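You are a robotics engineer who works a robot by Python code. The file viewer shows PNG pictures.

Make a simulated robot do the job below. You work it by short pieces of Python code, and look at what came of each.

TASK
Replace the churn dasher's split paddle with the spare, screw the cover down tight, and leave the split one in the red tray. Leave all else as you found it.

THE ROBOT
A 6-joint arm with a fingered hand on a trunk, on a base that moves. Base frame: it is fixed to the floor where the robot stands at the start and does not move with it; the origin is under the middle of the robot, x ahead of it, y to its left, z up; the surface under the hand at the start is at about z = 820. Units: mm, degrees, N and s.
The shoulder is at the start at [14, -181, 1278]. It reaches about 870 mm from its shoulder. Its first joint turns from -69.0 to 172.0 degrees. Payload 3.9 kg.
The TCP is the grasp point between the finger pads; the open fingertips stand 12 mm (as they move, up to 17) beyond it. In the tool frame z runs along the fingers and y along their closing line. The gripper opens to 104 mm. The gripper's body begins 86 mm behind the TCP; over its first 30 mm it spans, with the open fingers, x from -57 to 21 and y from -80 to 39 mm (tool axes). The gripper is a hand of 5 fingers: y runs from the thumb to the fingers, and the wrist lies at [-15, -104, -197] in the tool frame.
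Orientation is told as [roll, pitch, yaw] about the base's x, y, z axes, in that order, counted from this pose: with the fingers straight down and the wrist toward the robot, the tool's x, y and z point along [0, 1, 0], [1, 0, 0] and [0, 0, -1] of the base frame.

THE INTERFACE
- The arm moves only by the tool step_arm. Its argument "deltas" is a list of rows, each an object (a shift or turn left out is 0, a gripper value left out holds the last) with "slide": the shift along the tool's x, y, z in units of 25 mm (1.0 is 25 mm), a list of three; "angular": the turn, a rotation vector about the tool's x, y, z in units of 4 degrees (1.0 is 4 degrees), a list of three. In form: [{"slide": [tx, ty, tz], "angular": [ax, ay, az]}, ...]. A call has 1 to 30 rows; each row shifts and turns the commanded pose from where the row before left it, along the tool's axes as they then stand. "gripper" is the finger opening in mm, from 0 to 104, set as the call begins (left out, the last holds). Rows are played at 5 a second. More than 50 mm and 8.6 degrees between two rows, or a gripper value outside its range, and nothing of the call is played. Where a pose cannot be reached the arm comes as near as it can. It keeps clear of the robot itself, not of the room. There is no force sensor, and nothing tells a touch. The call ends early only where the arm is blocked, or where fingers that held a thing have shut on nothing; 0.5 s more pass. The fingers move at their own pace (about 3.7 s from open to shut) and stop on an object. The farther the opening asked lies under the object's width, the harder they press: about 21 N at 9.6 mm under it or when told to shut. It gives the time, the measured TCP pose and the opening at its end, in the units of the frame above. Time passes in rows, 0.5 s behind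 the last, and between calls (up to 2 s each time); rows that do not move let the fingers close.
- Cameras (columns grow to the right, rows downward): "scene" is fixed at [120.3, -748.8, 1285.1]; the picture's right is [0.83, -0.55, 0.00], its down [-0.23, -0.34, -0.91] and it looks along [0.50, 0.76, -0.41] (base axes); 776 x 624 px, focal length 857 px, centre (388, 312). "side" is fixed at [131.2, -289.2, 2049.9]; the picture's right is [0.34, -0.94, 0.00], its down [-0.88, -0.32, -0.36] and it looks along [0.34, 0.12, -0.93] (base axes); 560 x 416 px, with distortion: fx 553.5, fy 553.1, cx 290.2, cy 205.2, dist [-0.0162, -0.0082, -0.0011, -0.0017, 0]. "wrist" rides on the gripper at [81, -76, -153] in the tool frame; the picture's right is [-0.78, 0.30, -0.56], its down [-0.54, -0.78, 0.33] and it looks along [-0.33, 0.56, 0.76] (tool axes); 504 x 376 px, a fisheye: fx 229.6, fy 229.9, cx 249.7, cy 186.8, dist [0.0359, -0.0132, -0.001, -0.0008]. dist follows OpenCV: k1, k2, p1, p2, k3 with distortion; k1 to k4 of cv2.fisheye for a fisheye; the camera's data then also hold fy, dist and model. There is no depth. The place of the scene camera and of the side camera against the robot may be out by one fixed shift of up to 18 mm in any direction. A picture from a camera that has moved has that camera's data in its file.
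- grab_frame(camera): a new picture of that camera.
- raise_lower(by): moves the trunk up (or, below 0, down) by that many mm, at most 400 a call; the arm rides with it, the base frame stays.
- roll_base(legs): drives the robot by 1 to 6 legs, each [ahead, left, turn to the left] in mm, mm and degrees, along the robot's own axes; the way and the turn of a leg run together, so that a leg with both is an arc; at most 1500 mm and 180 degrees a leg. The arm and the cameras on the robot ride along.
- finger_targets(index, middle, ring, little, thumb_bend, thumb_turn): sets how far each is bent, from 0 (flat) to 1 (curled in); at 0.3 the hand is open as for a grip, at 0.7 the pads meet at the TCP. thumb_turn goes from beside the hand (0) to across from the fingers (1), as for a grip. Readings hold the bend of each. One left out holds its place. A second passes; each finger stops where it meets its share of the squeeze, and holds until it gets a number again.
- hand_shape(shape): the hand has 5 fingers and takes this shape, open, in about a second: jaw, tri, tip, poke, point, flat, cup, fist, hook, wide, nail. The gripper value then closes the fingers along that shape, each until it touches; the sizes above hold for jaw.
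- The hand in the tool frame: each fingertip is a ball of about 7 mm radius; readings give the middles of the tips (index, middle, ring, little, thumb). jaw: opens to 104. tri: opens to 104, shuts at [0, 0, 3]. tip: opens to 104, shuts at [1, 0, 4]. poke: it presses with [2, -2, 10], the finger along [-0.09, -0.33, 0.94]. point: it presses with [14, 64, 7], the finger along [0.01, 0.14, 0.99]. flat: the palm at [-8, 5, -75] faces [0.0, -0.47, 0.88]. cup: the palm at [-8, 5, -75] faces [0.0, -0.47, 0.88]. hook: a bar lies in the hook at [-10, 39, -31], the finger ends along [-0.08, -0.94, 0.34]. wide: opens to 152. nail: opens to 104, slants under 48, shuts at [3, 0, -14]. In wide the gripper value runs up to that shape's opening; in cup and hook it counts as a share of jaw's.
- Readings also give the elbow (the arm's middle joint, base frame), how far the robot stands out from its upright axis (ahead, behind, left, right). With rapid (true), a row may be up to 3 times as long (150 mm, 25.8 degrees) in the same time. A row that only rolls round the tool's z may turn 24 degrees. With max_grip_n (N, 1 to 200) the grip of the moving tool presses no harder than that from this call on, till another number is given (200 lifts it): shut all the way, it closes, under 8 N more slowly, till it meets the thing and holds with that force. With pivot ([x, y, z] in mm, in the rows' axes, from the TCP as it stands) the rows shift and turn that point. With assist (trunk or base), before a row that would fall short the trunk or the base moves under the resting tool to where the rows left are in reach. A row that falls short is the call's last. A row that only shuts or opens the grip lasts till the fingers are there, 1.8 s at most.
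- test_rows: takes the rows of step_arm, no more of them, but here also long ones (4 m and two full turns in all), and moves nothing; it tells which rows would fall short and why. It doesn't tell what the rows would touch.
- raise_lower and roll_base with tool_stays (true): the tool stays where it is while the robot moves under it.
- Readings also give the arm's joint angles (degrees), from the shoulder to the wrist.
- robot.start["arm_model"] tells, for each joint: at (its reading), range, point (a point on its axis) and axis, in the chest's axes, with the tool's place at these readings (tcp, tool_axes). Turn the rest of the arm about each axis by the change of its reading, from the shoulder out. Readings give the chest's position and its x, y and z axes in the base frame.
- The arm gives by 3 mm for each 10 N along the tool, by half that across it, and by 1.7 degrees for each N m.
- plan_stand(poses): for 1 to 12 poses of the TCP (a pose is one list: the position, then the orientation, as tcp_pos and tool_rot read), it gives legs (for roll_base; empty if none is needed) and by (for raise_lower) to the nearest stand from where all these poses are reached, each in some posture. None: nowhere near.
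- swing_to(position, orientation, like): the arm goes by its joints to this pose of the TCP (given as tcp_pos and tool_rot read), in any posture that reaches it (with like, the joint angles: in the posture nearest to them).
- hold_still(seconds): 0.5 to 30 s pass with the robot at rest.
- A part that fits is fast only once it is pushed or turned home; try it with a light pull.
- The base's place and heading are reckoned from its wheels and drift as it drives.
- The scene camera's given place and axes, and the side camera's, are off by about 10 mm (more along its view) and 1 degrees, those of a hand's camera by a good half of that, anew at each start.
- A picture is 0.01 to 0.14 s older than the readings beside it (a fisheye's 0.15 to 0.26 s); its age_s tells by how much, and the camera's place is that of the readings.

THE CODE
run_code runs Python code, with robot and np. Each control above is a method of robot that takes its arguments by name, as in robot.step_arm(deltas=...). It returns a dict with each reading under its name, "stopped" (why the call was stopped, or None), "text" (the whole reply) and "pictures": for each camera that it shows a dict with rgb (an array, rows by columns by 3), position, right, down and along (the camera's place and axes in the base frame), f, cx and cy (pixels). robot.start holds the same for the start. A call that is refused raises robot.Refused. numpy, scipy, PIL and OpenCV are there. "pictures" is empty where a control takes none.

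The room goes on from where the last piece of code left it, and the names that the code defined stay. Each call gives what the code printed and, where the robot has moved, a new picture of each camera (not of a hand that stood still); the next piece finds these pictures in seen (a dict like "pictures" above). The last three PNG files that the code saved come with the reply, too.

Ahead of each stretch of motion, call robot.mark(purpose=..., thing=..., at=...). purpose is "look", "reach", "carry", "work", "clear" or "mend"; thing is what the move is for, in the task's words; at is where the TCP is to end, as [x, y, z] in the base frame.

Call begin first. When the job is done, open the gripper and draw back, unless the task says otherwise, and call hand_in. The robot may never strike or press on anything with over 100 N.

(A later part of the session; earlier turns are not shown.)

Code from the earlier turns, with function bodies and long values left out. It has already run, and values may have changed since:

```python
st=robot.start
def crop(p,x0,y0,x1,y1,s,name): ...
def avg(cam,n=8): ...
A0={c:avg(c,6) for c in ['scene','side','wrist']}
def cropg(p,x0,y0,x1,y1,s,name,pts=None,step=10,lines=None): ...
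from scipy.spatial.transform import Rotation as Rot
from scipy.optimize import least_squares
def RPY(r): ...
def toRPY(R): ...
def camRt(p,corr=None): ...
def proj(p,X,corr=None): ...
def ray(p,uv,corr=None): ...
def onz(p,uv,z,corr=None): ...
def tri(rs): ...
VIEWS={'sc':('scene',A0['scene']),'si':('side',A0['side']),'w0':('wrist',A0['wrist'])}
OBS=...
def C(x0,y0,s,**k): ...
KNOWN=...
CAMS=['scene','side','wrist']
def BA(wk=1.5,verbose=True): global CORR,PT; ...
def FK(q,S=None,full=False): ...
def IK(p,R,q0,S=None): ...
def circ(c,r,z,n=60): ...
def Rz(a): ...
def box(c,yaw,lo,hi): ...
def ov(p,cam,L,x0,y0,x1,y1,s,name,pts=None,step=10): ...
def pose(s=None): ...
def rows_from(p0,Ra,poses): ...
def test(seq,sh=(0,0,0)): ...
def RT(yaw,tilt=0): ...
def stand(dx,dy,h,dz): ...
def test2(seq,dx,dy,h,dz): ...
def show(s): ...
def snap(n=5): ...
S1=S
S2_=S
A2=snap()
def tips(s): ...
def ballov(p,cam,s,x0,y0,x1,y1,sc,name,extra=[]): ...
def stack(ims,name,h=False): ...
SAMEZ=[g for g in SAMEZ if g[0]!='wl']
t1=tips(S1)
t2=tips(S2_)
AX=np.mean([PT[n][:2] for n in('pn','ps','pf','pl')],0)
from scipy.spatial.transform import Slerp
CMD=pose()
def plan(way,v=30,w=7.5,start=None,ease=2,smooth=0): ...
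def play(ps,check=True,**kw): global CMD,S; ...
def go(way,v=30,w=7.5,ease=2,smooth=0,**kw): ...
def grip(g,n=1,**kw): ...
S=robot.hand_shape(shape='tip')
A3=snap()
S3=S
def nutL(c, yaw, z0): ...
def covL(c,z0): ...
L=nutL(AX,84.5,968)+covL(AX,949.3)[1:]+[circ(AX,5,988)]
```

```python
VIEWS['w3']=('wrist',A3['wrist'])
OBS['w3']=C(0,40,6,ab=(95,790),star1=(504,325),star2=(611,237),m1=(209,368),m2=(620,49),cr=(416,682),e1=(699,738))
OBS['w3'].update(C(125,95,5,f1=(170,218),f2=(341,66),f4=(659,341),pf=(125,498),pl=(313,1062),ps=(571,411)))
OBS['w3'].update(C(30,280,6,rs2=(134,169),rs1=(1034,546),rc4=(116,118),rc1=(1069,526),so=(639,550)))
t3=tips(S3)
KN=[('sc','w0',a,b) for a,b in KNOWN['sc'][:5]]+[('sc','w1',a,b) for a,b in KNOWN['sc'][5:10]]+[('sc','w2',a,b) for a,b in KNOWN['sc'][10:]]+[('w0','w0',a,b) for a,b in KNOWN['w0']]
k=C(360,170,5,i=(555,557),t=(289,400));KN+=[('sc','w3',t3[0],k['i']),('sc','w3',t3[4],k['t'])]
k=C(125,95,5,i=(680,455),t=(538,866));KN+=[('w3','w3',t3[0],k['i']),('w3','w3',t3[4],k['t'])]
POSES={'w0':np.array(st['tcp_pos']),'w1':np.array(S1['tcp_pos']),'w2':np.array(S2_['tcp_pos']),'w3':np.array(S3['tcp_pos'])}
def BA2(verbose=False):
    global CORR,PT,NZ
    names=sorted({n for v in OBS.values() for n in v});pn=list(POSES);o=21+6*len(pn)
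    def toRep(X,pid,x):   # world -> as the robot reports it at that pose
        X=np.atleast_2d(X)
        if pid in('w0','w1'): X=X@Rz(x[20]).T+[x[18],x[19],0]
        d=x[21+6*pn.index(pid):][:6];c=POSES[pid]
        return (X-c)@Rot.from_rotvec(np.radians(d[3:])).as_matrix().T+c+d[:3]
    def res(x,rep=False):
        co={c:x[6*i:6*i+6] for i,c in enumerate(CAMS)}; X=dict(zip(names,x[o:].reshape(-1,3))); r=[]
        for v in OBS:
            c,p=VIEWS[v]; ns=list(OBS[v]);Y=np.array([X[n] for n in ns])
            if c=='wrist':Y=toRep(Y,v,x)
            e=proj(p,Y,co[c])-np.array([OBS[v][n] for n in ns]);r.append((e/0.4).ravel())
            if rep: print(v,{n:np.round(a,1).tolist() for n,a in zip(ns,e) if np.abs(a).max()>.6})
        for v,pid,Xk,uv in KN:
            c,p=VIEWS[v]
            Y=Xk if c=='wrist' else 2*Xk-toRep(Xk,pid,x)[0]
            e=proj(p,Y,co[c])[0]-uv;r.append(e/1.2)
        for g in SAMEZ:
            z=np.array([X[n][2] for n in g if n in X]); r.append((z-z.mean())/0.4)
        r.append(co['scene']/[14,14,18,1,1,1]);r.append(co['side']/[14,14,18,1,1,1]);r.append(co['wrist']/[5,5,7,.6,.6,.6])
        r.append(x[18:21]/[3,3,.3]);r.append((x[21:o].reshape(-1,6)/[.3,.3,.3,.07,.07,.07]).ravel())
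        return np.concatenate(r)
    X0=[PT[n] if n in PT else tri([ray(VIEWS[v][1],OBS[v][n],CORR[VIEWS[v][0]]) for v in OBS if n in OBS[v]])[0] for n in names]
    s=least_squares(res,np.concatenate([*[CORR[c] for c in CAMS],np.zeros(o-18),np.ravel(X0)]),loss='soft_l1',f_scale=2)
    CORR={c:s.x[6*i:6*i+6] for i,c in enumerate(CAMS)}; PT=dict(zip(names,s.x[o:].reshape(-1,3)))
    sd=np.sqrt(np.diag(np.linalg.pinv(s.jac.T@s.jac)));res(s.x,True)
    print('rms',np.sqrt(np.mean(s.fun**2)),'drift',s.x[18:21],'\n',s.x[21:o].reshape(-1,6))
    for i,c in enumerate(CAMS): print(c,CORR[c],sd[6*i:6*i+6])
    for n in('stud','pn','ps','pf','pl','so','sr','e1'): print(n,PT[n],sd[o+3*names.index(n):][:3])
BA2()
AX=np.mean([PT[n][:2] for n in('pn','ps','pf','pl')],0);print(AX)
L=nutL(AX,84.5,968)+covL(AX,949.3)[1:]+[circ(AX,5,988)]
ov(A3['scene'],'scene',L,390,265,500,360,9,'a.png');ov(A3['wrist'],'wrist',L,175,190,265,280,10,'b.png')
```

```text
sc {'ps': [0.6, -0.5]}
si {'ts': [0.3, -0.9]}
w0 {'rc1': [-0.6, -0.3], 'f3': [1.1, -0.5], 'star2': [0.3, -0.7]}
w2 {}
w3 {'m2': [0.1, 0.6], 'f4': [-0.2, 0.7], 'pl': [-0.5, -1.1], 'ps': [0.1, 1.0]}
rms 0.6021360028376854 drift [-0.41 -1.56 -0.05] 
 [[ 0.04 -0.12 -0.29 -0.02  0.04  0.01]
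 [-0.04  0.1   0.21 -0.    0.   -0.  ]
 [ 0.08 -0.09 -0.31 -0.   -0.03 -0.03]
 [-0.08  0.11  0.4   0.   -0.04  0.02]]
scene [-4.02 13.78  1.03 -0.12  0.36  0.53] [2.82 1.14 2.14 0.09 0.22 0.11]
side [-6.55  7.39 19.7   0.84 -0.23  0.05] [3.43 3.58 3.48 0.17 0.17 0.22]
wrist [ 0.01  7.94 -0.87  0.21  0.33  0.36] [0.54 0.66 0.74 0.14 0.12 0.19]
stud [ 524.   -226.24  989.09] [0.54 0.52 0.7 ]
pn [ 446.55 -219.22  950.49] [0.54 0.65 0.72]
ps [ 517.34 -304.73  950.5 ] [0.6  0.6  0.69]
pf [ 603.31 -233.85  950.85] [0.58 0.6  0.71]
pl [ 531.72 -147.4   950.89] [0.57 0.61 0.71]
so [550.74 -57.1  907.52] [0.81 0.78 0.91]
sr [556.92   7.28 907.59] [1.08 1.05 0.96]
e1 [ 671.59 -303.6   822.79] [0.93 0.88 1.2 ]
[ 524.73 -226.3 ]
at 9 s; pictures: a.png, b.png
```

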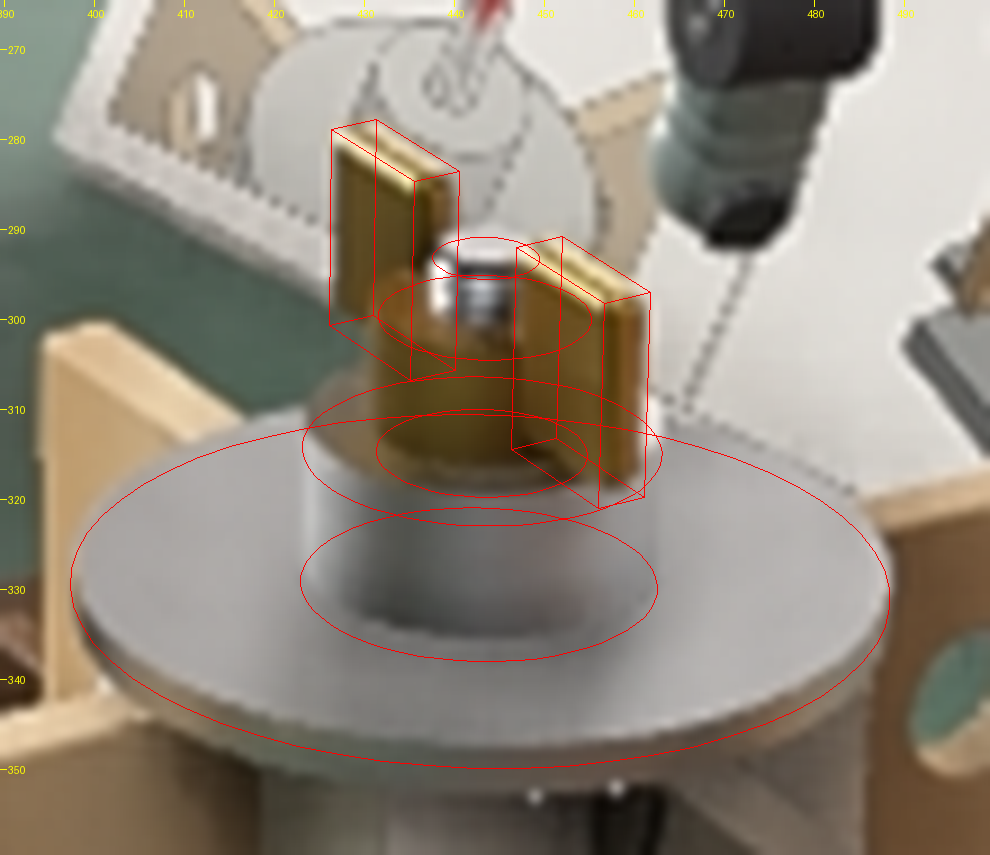

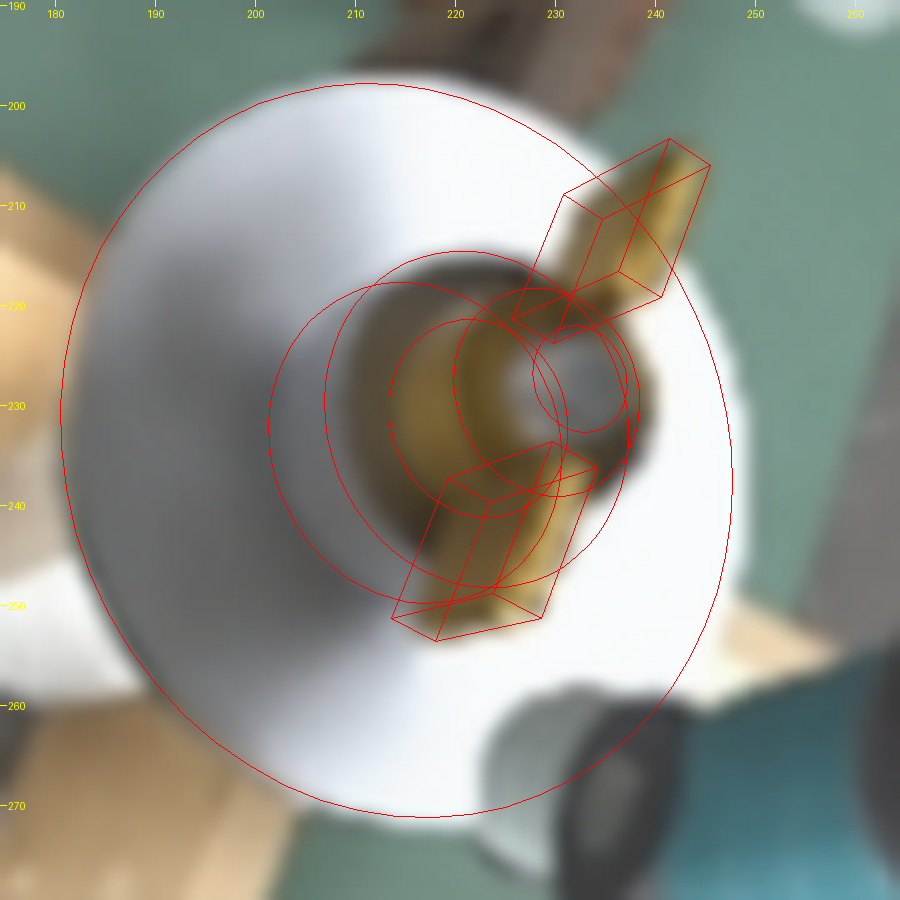

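```python
AX=np.array([524.2,-226.2])
CMD=pose()
OFF=np.array([0,-0.7,0])
def NP(yaw,z,c=None): 
    c=AX if c is None else c
    R=RT(yaw);return (np.array([c[0],c[1],z])-R@OFF,R)
go([NP(-95.3,988)],v=12)
grip(34)
A4=snap();S4=S
def look(A,L=[],box_s=(370,220,520,360),box_w=(190,160,300,280),s=None):
    s=s or S
    ballov(A['scene'],'scene',s,*box_s,1000/(box_s[2]-box_s[0]),'a.png',L);ballov(A['wrist'],'wrist',s,*box_w,900/(box_w[2]-box_w[0]),'b.png',L)
look(A4)
```

```text
err [-1.14  0.6   0.  ] [ 0.1  -0.01  0.2 ]
{'stopped': None, 't': 10.1, 'tcp_pos': [523.0, -226.3, 988.0], 'tool_rot': [0.0, 0.1, -95.1], 'finger_gap': 66.4, 'bend': [0.44, 0.93, 0.95, 0.96, 0.44, 1.0], 'joint angles': [33.4, 15.0, 0.0, 71.1, -25.6, -106.5, 87.0]}
tips [[0.2, 40.4, 3.8], [-8.5, -4.3, -46.6], [-24.9, -7.5, -54.9], [-36.1, -8.1, -61.9], [-0.3, -42.0, 3.2]]
err [-0.54  0.4   0.8 ] [ 0.01  0.1  -0.1 ]
{'stopped': None, 't': 11.7, 'tcp_pos': [523.6, -226.5, 988.8], 'tool_rot': [-0.1, 0.0, -95.4], 'finger_gap': 40.2, 'bend': [0.53, 0.99, 1.0, 1.0, 0.55, 1.0], 'joint angles': [33.7, 14.9, 0.0, 70.5, -25.8, -106.5, 87.3]}
tips [[0.5, 29.1, 4.1], [-8.8, -3.9, -55.5], [-23.1, -7.7, -63.2], [-36.2, -6.8, -69.4], [0.7, -29.7, 2.5]]
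at 12 s; pictures: scene, wrist, side, a.png, b.png
```

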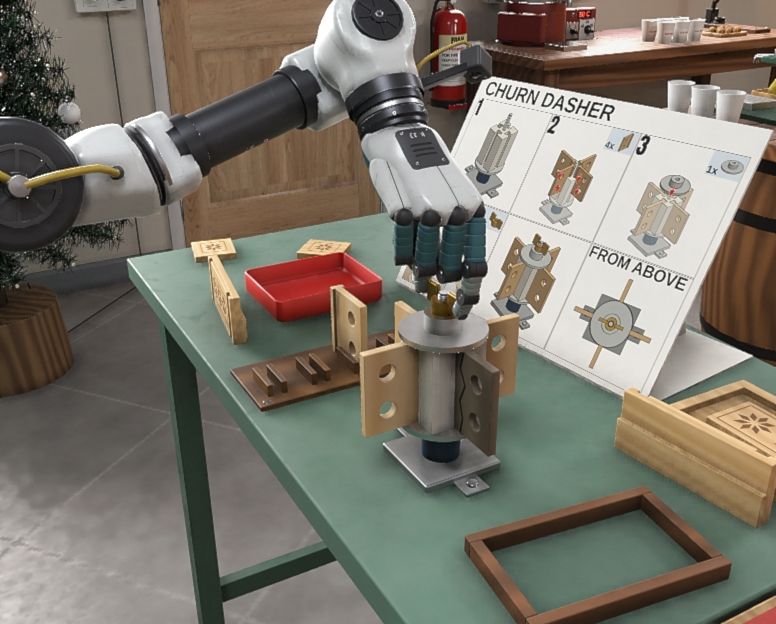

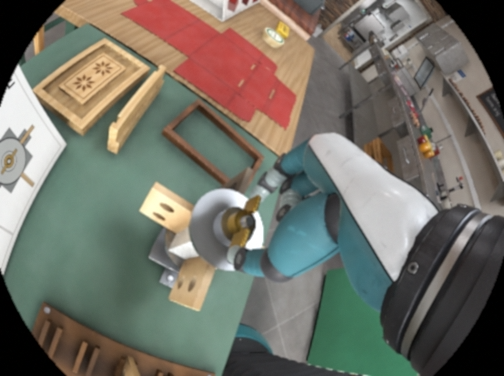

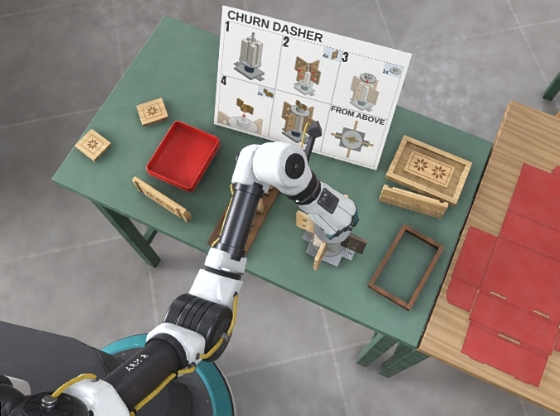

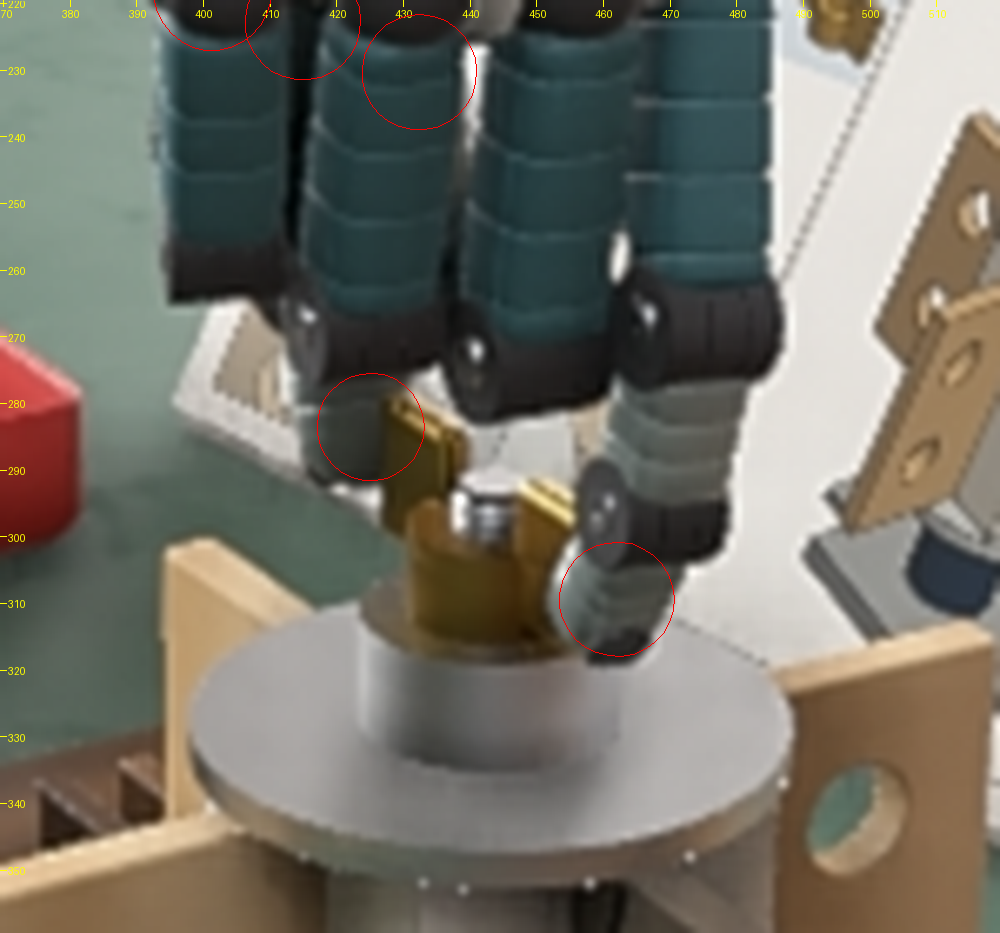

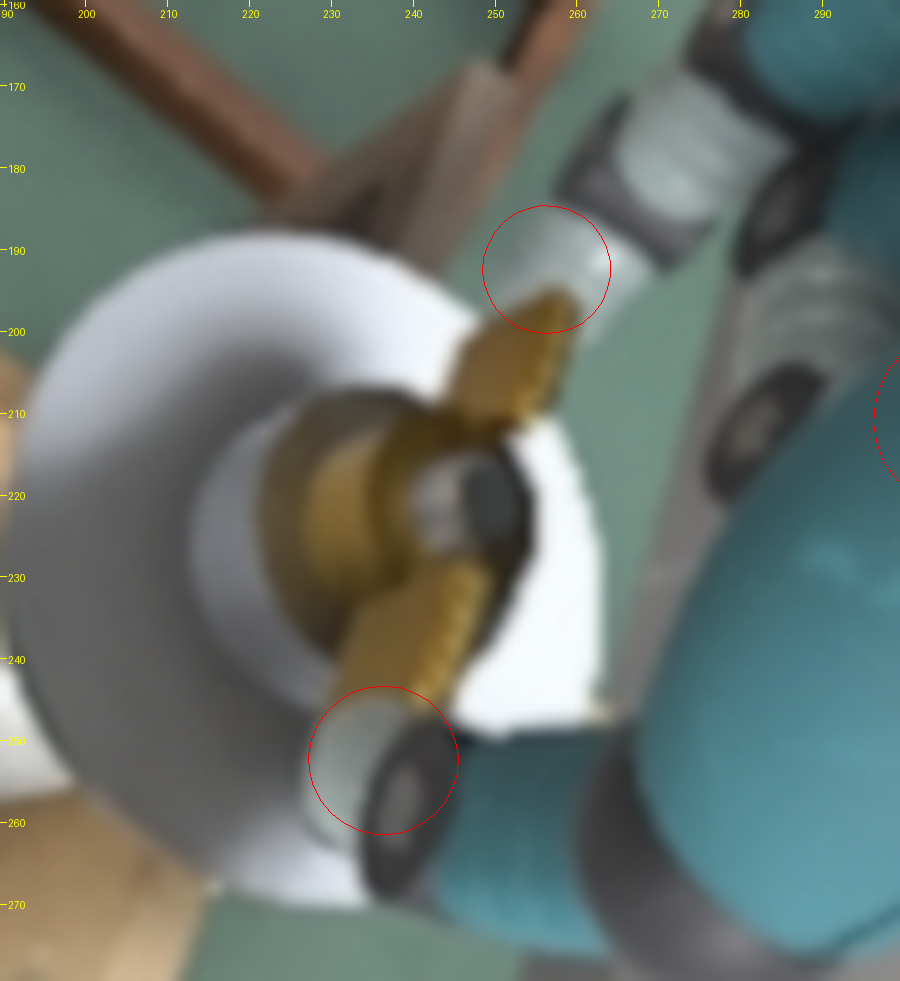

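```python
CMD=(np.array([523.4,-226.5,988.2]),CMD[1])
OFF=np.array([0.6,-0.3,0])
robot.mark(purpose='work',thing='wing nut: unscrew',at=[*AX,990])
go([NP(-5.3,989)],w=10,gripper=28)
A5=snap();S5=S;look(A5)
```

```text
err [ 0.56  0.53 -1.4 ] [-0.29  0.13  0.2 ]
{'stopped': None, 't': 14.3, 'tcp_pos': [525.0, -226.3, 987.6], 'tool_rot': [-0.3, 0.1, -5.1], 'finger_gap': 40.0, 'bend': [0.52, 1.0, 1.0, 1.0, 0.58, 1.0], 'joint angles': [10.4, 39.9, 0.0, 99.5, 29.0, -72.6, 19.0]}
tips [[-1.1, 29.4, 4.5], [-8.8, -2.0, -59.3], [-24.9, -3.4, -66.1], [-36.9, -5.0, -71.4], [-1.7, -29.9, 3.1]]
at 14 s; pictures: scene, wrist, side, a.png, b.png
```

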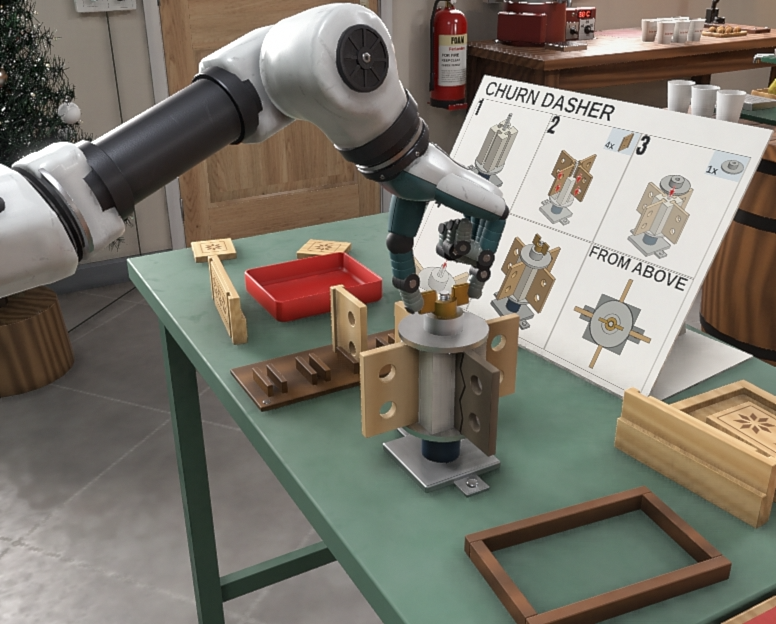

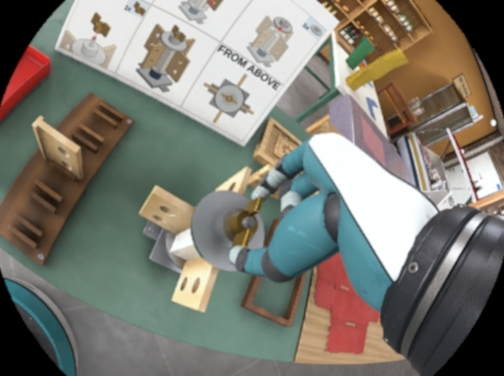

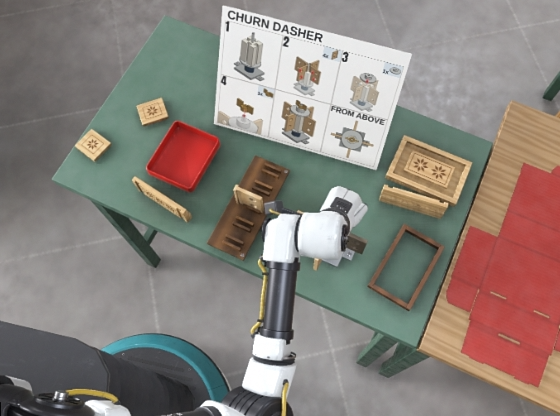

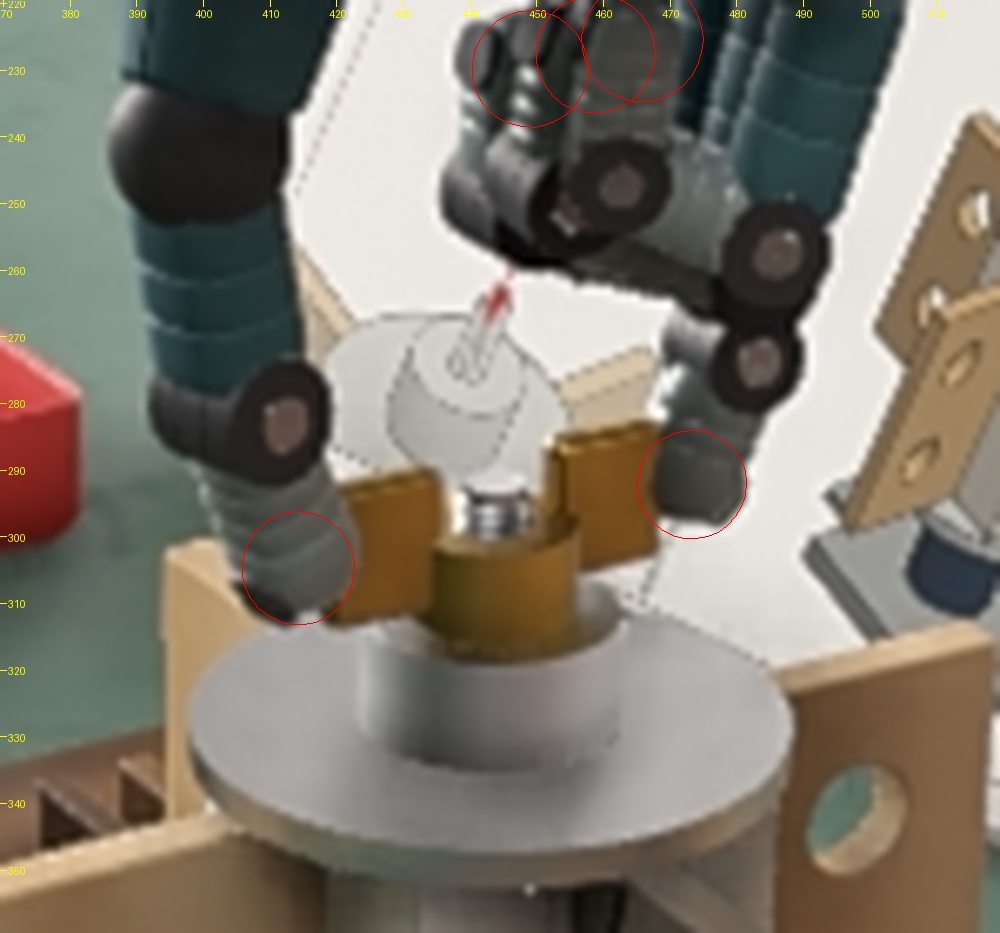

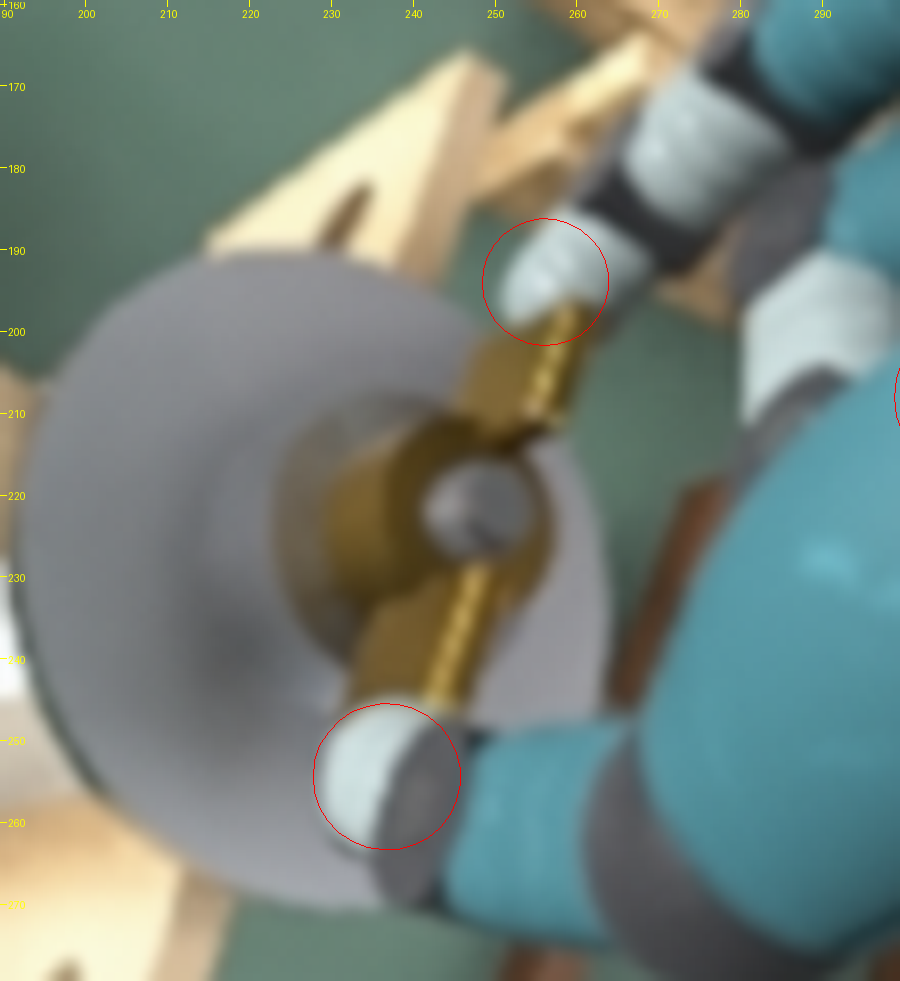

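```python
AX=np.array([524.0,-227.2]);OFF=np.array([0,-0.3,0])
go([NP(84.7,991)],w=10)
A6=snap();S6=S;look(A6)
def mid(s): t=tips(s);return (t[0]+t[4])/2
print(mid(S))
stack([cropg(A['scene'],415,270,475,340,6,None) for A in(A3,A5,A6)],'c.png',h=True)
```

```text
err [ 1.27  2.   -2.7 ] [-0.1   0.01  0.2 ]
{'stopped': None, 't': 16.8, 'tcp_pos': [525.3, -224.9, 988.3], 'tool_rot': [0.0, 0.1, 84.9], 'finger_gap': 39.9, 'bend': [0.53, 1.0, 1.0, 1.0, 0.55, 1.0], 'joint angles': [44.6, 37.5, 0.0, 53.3, 64.4, -105.7, -89.4]}
tips [[-1.1, 28.1, 3.9], [-8.8, -2.0, -59.3], [-24.9, -3.4, -66.1], [-36.9, -5.0, -71.4], [-1.7, -29.9, 3.1]]
[ 526.61 -225.93  984.8 ]
at 17 s; pictures: scene, wrist, side, a.png, b.png, c.png
```

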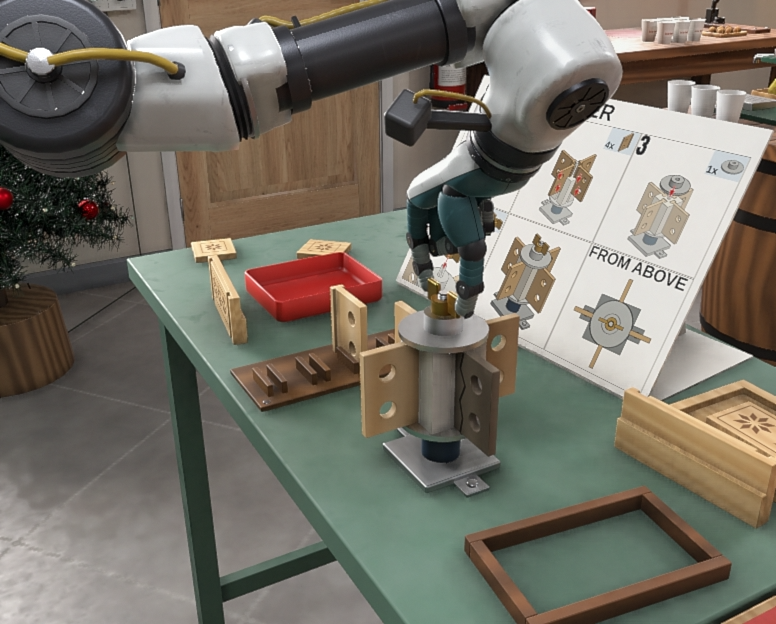

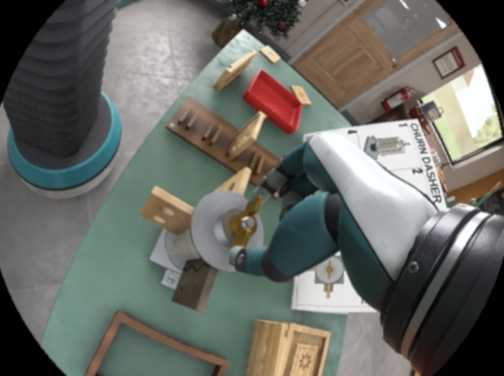

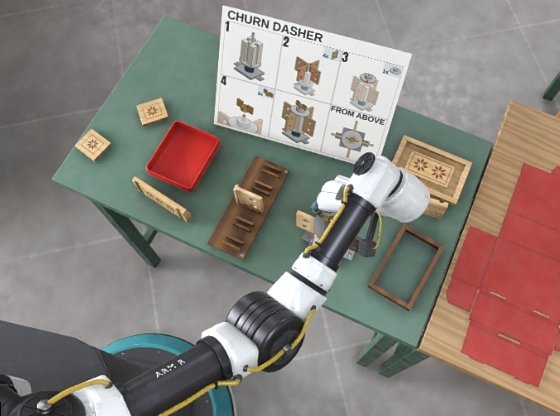

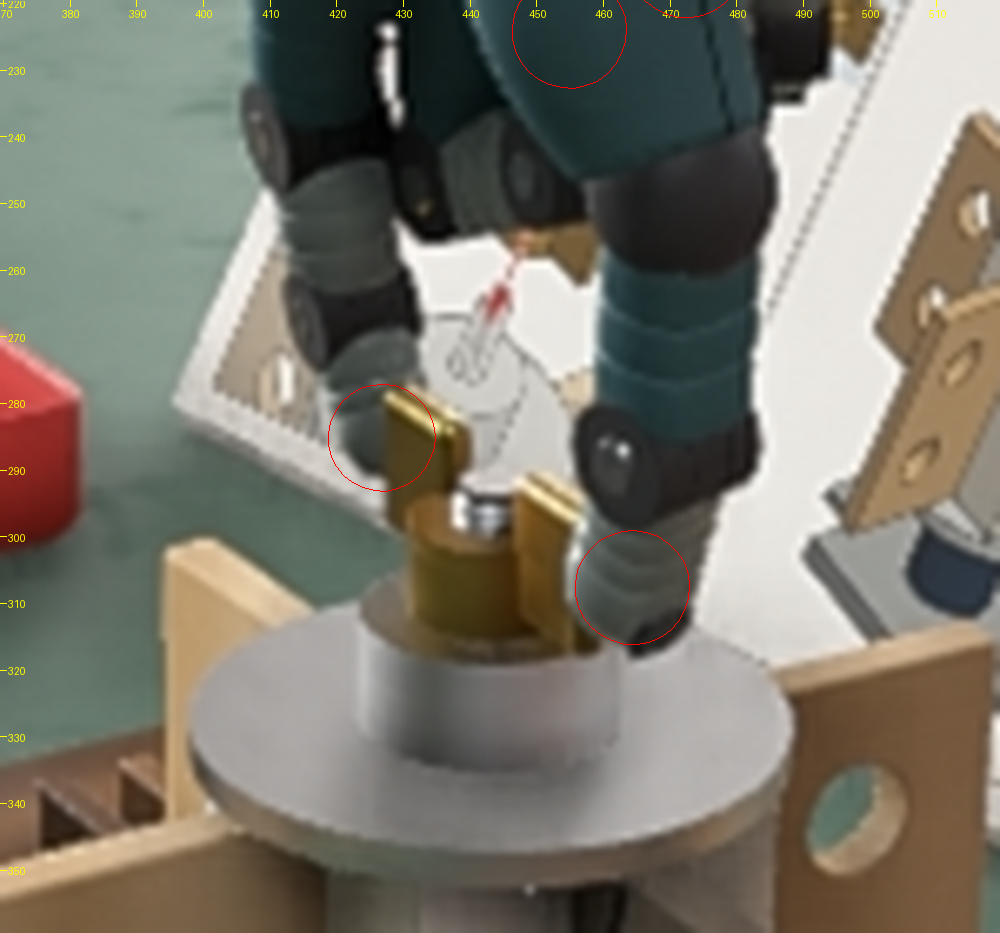

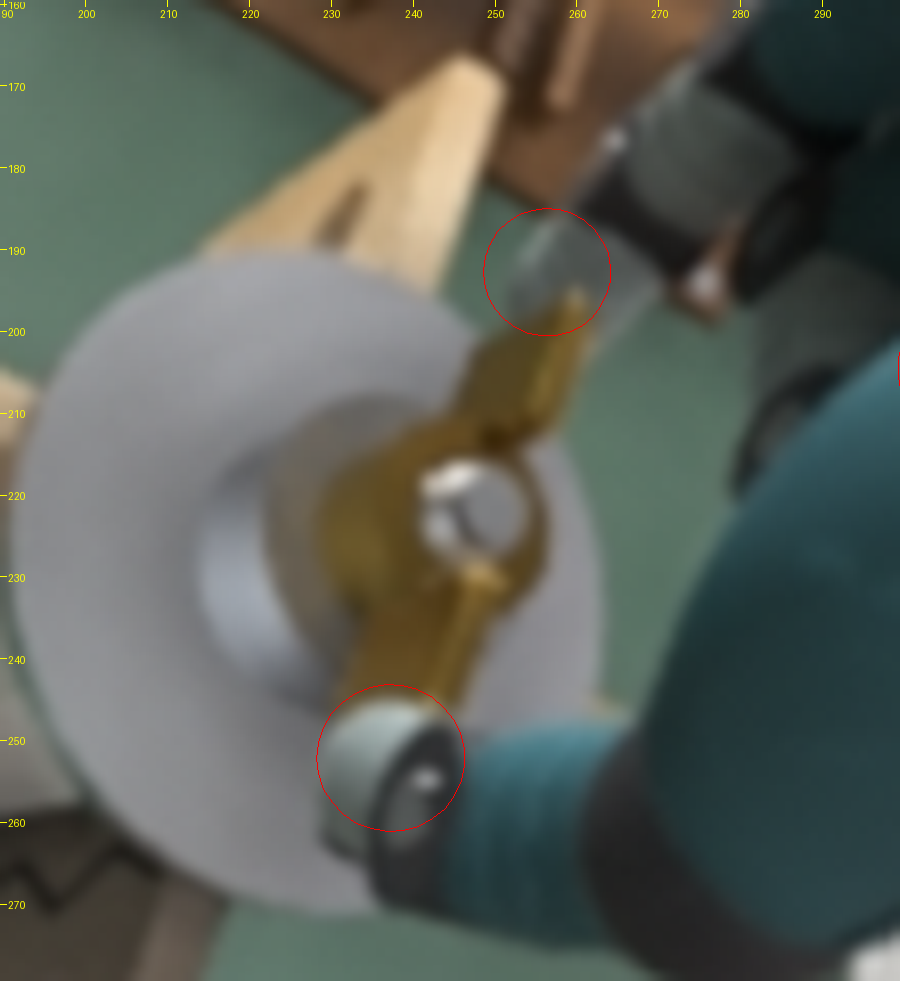

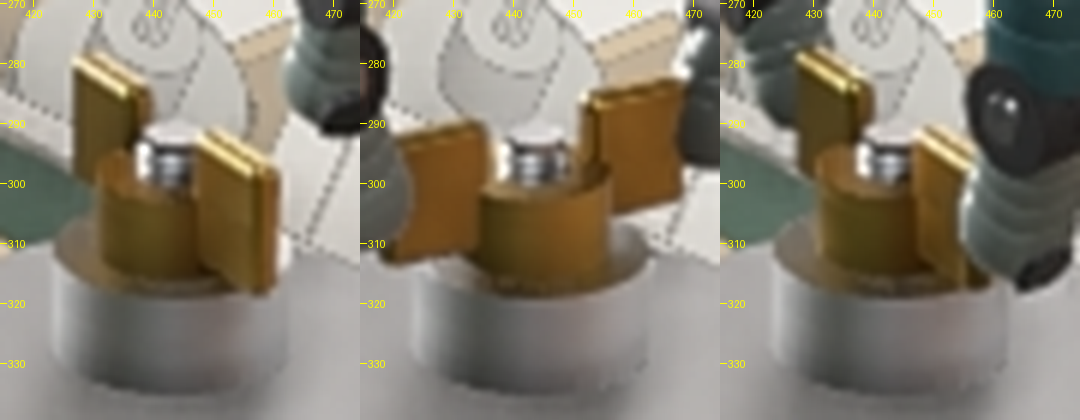

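```python
AX=np.array([524.4,-225.8]);OFF=np.array([0.3,-0.7,0])
grip(58)
e=pose()[0]-CMD[0]
go([NP(-95.3,989)],w=16)
e2=pose()[0]-CMD[0];print(e,e2)
A7=snap(3);S7=S;look(A7)
```

```text
err [-0.73  1.   -1.5 ] [-0.09  0.11  0.1 ]
{'stopped': None, 't': 18.8, 'tcp_pos': [523.3, -225.9, 989.5], 'tool_rot': [0.1, 0.1, 84.8], 'finger_gap': 59.5, 'bend': [0.47, 0.93, 0.95, 0.96, 0.47, 1.0], 'joint angles': [44.6, 37.5, 0.0, 53.5, 64.2, -105.9, -89.1]}
tips [[-0.7, 35.4, 4.9], [-9.0, -3.1, -47.9], [-24.7, -6.5, -55.6], [-35.9, -7.8, -62.3], [0.0, -36.9, 3.3]]
err [ 0.36  0.07 -0.7 ] [ 0.1  -0.01 -0.2 ]
{'stopped': None, 't': 22.4, 'tcp_pos': [524.4, -226.4, 988.3], 'tool_rot': [0.0, 0.1, -95.5], 'finger_gap': 59.3, 'bend': [0.47, 0.93, 0.95, 0.96, 0.47, 1.0], 'joint angles': [33.8, 15.0, 0.0, 70.4, -25.7, -106.5, 87.3]}
tips [[-0.7, 35.4, 4.9], [-9.0, -3.1, -47.9], [-24.7, -6.5, -55.6], [-35.9, -7.8, -62.3], [0.0, -36.9, 3.3]]
[-0.73  1.   -1.5 ] [ 0.36  0.07 -0.7 ]
at 22 s; pictures: scene, wrist, side, a.png, b.png
```

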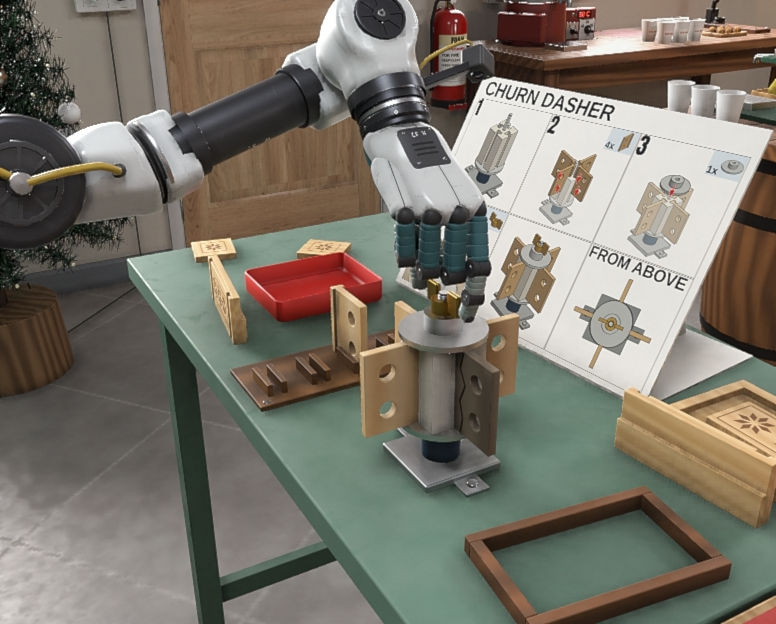

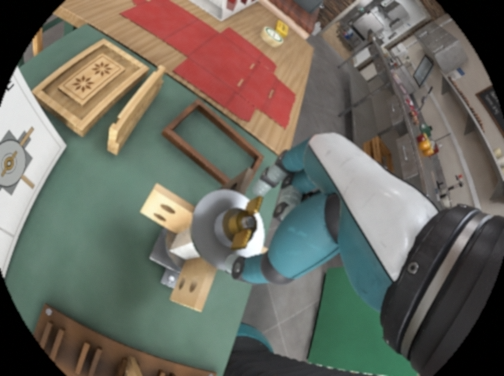

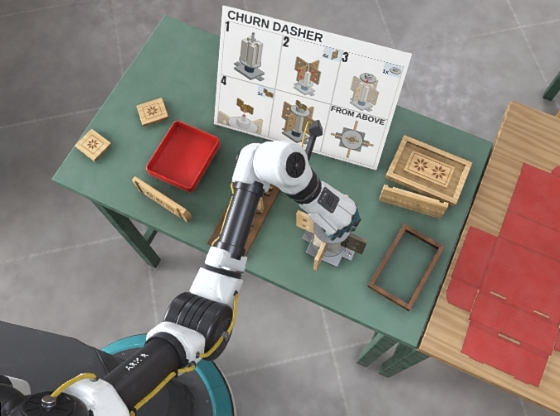

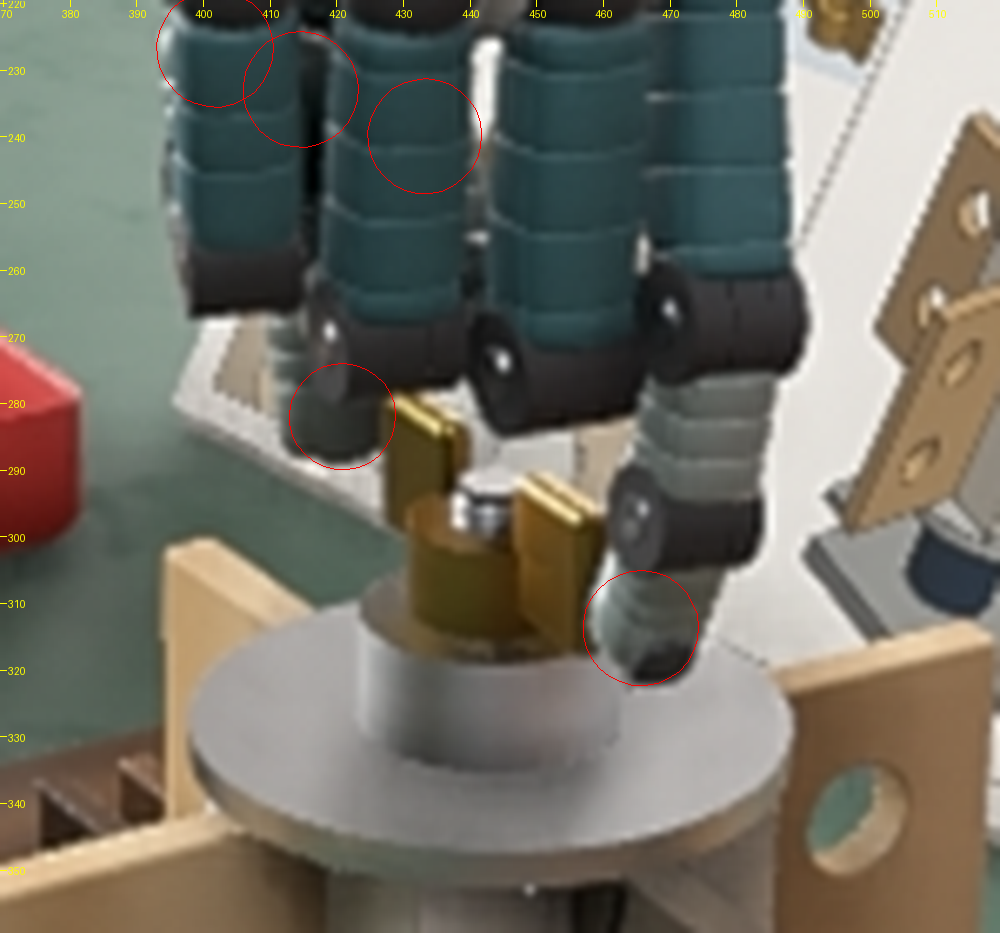

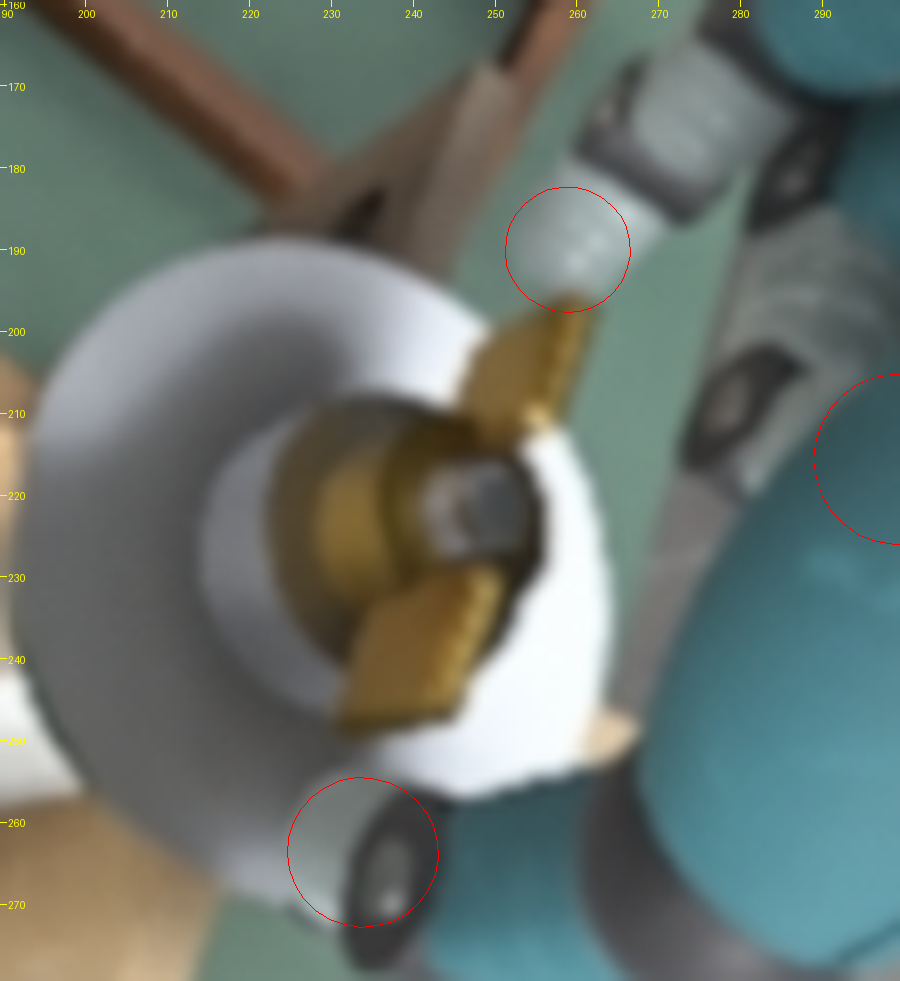

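```python
grip(30)
go([NP(-5.3,990),NP(84.7,993.5)],w=13)
A8=snap(3);S8=S;look(A8)
stack([cropg(A['scene'],415,270,475,340,6,None) for A in(A3,A6,A8)],'c.png',h=True)
```

```text
err [-0.14 -0.03 -1.3 ] [ 0.1  -0.01 -0.1 ]
{'stopped': None, 't': 23.6, 'tcp_pos': [523.9, -226.5, 987.7], 'tool_rot': [0.0, 0.1, -95.4], 'finger_gap': 41.2, 'bend': [0.53, 0.97, 0.98, 0.99, 0.55, 1.0], 'joint angles': [33.9, 14.9, 0.0, 70.2, -25.7, -106.3, 87.3]}
tips [[-1.2, 28.2, 4.1], [-8.4, -2.6, -53.2], [-24.2, -6.9, -59.9], [-36.0, -7.3, -66.4], [0.4, -30.5, 2.3]]
err [ 0.64  1.03 -3.5 ] [0.12 0.19 0.2 ]
{'stopped': None, 't': 27.3, 'tcp_pos': [525.4, -224.1, 990.0], 'tool_rot': [0.2, -0.1, 84.9], 'finger_gap': 39.1, 'bend': [0.54, 1.0, 1.0, 1.0, 0.55, 1.0], 'joint angles': [44.5, 37.4, 0.0, 53.7, 64.5, -105.8, -88.9]}
tips [[-1.1, 26.9, 4.1], [-9.0, -1.5, -58.8], [-24.7, -4.0, -65.5], [-36.7, -5.1, -69.9], [-1.2, -31.4, 2.9]]
at 27 s; pictures: scene, wrist, side, a.png, b.png, c.png
```

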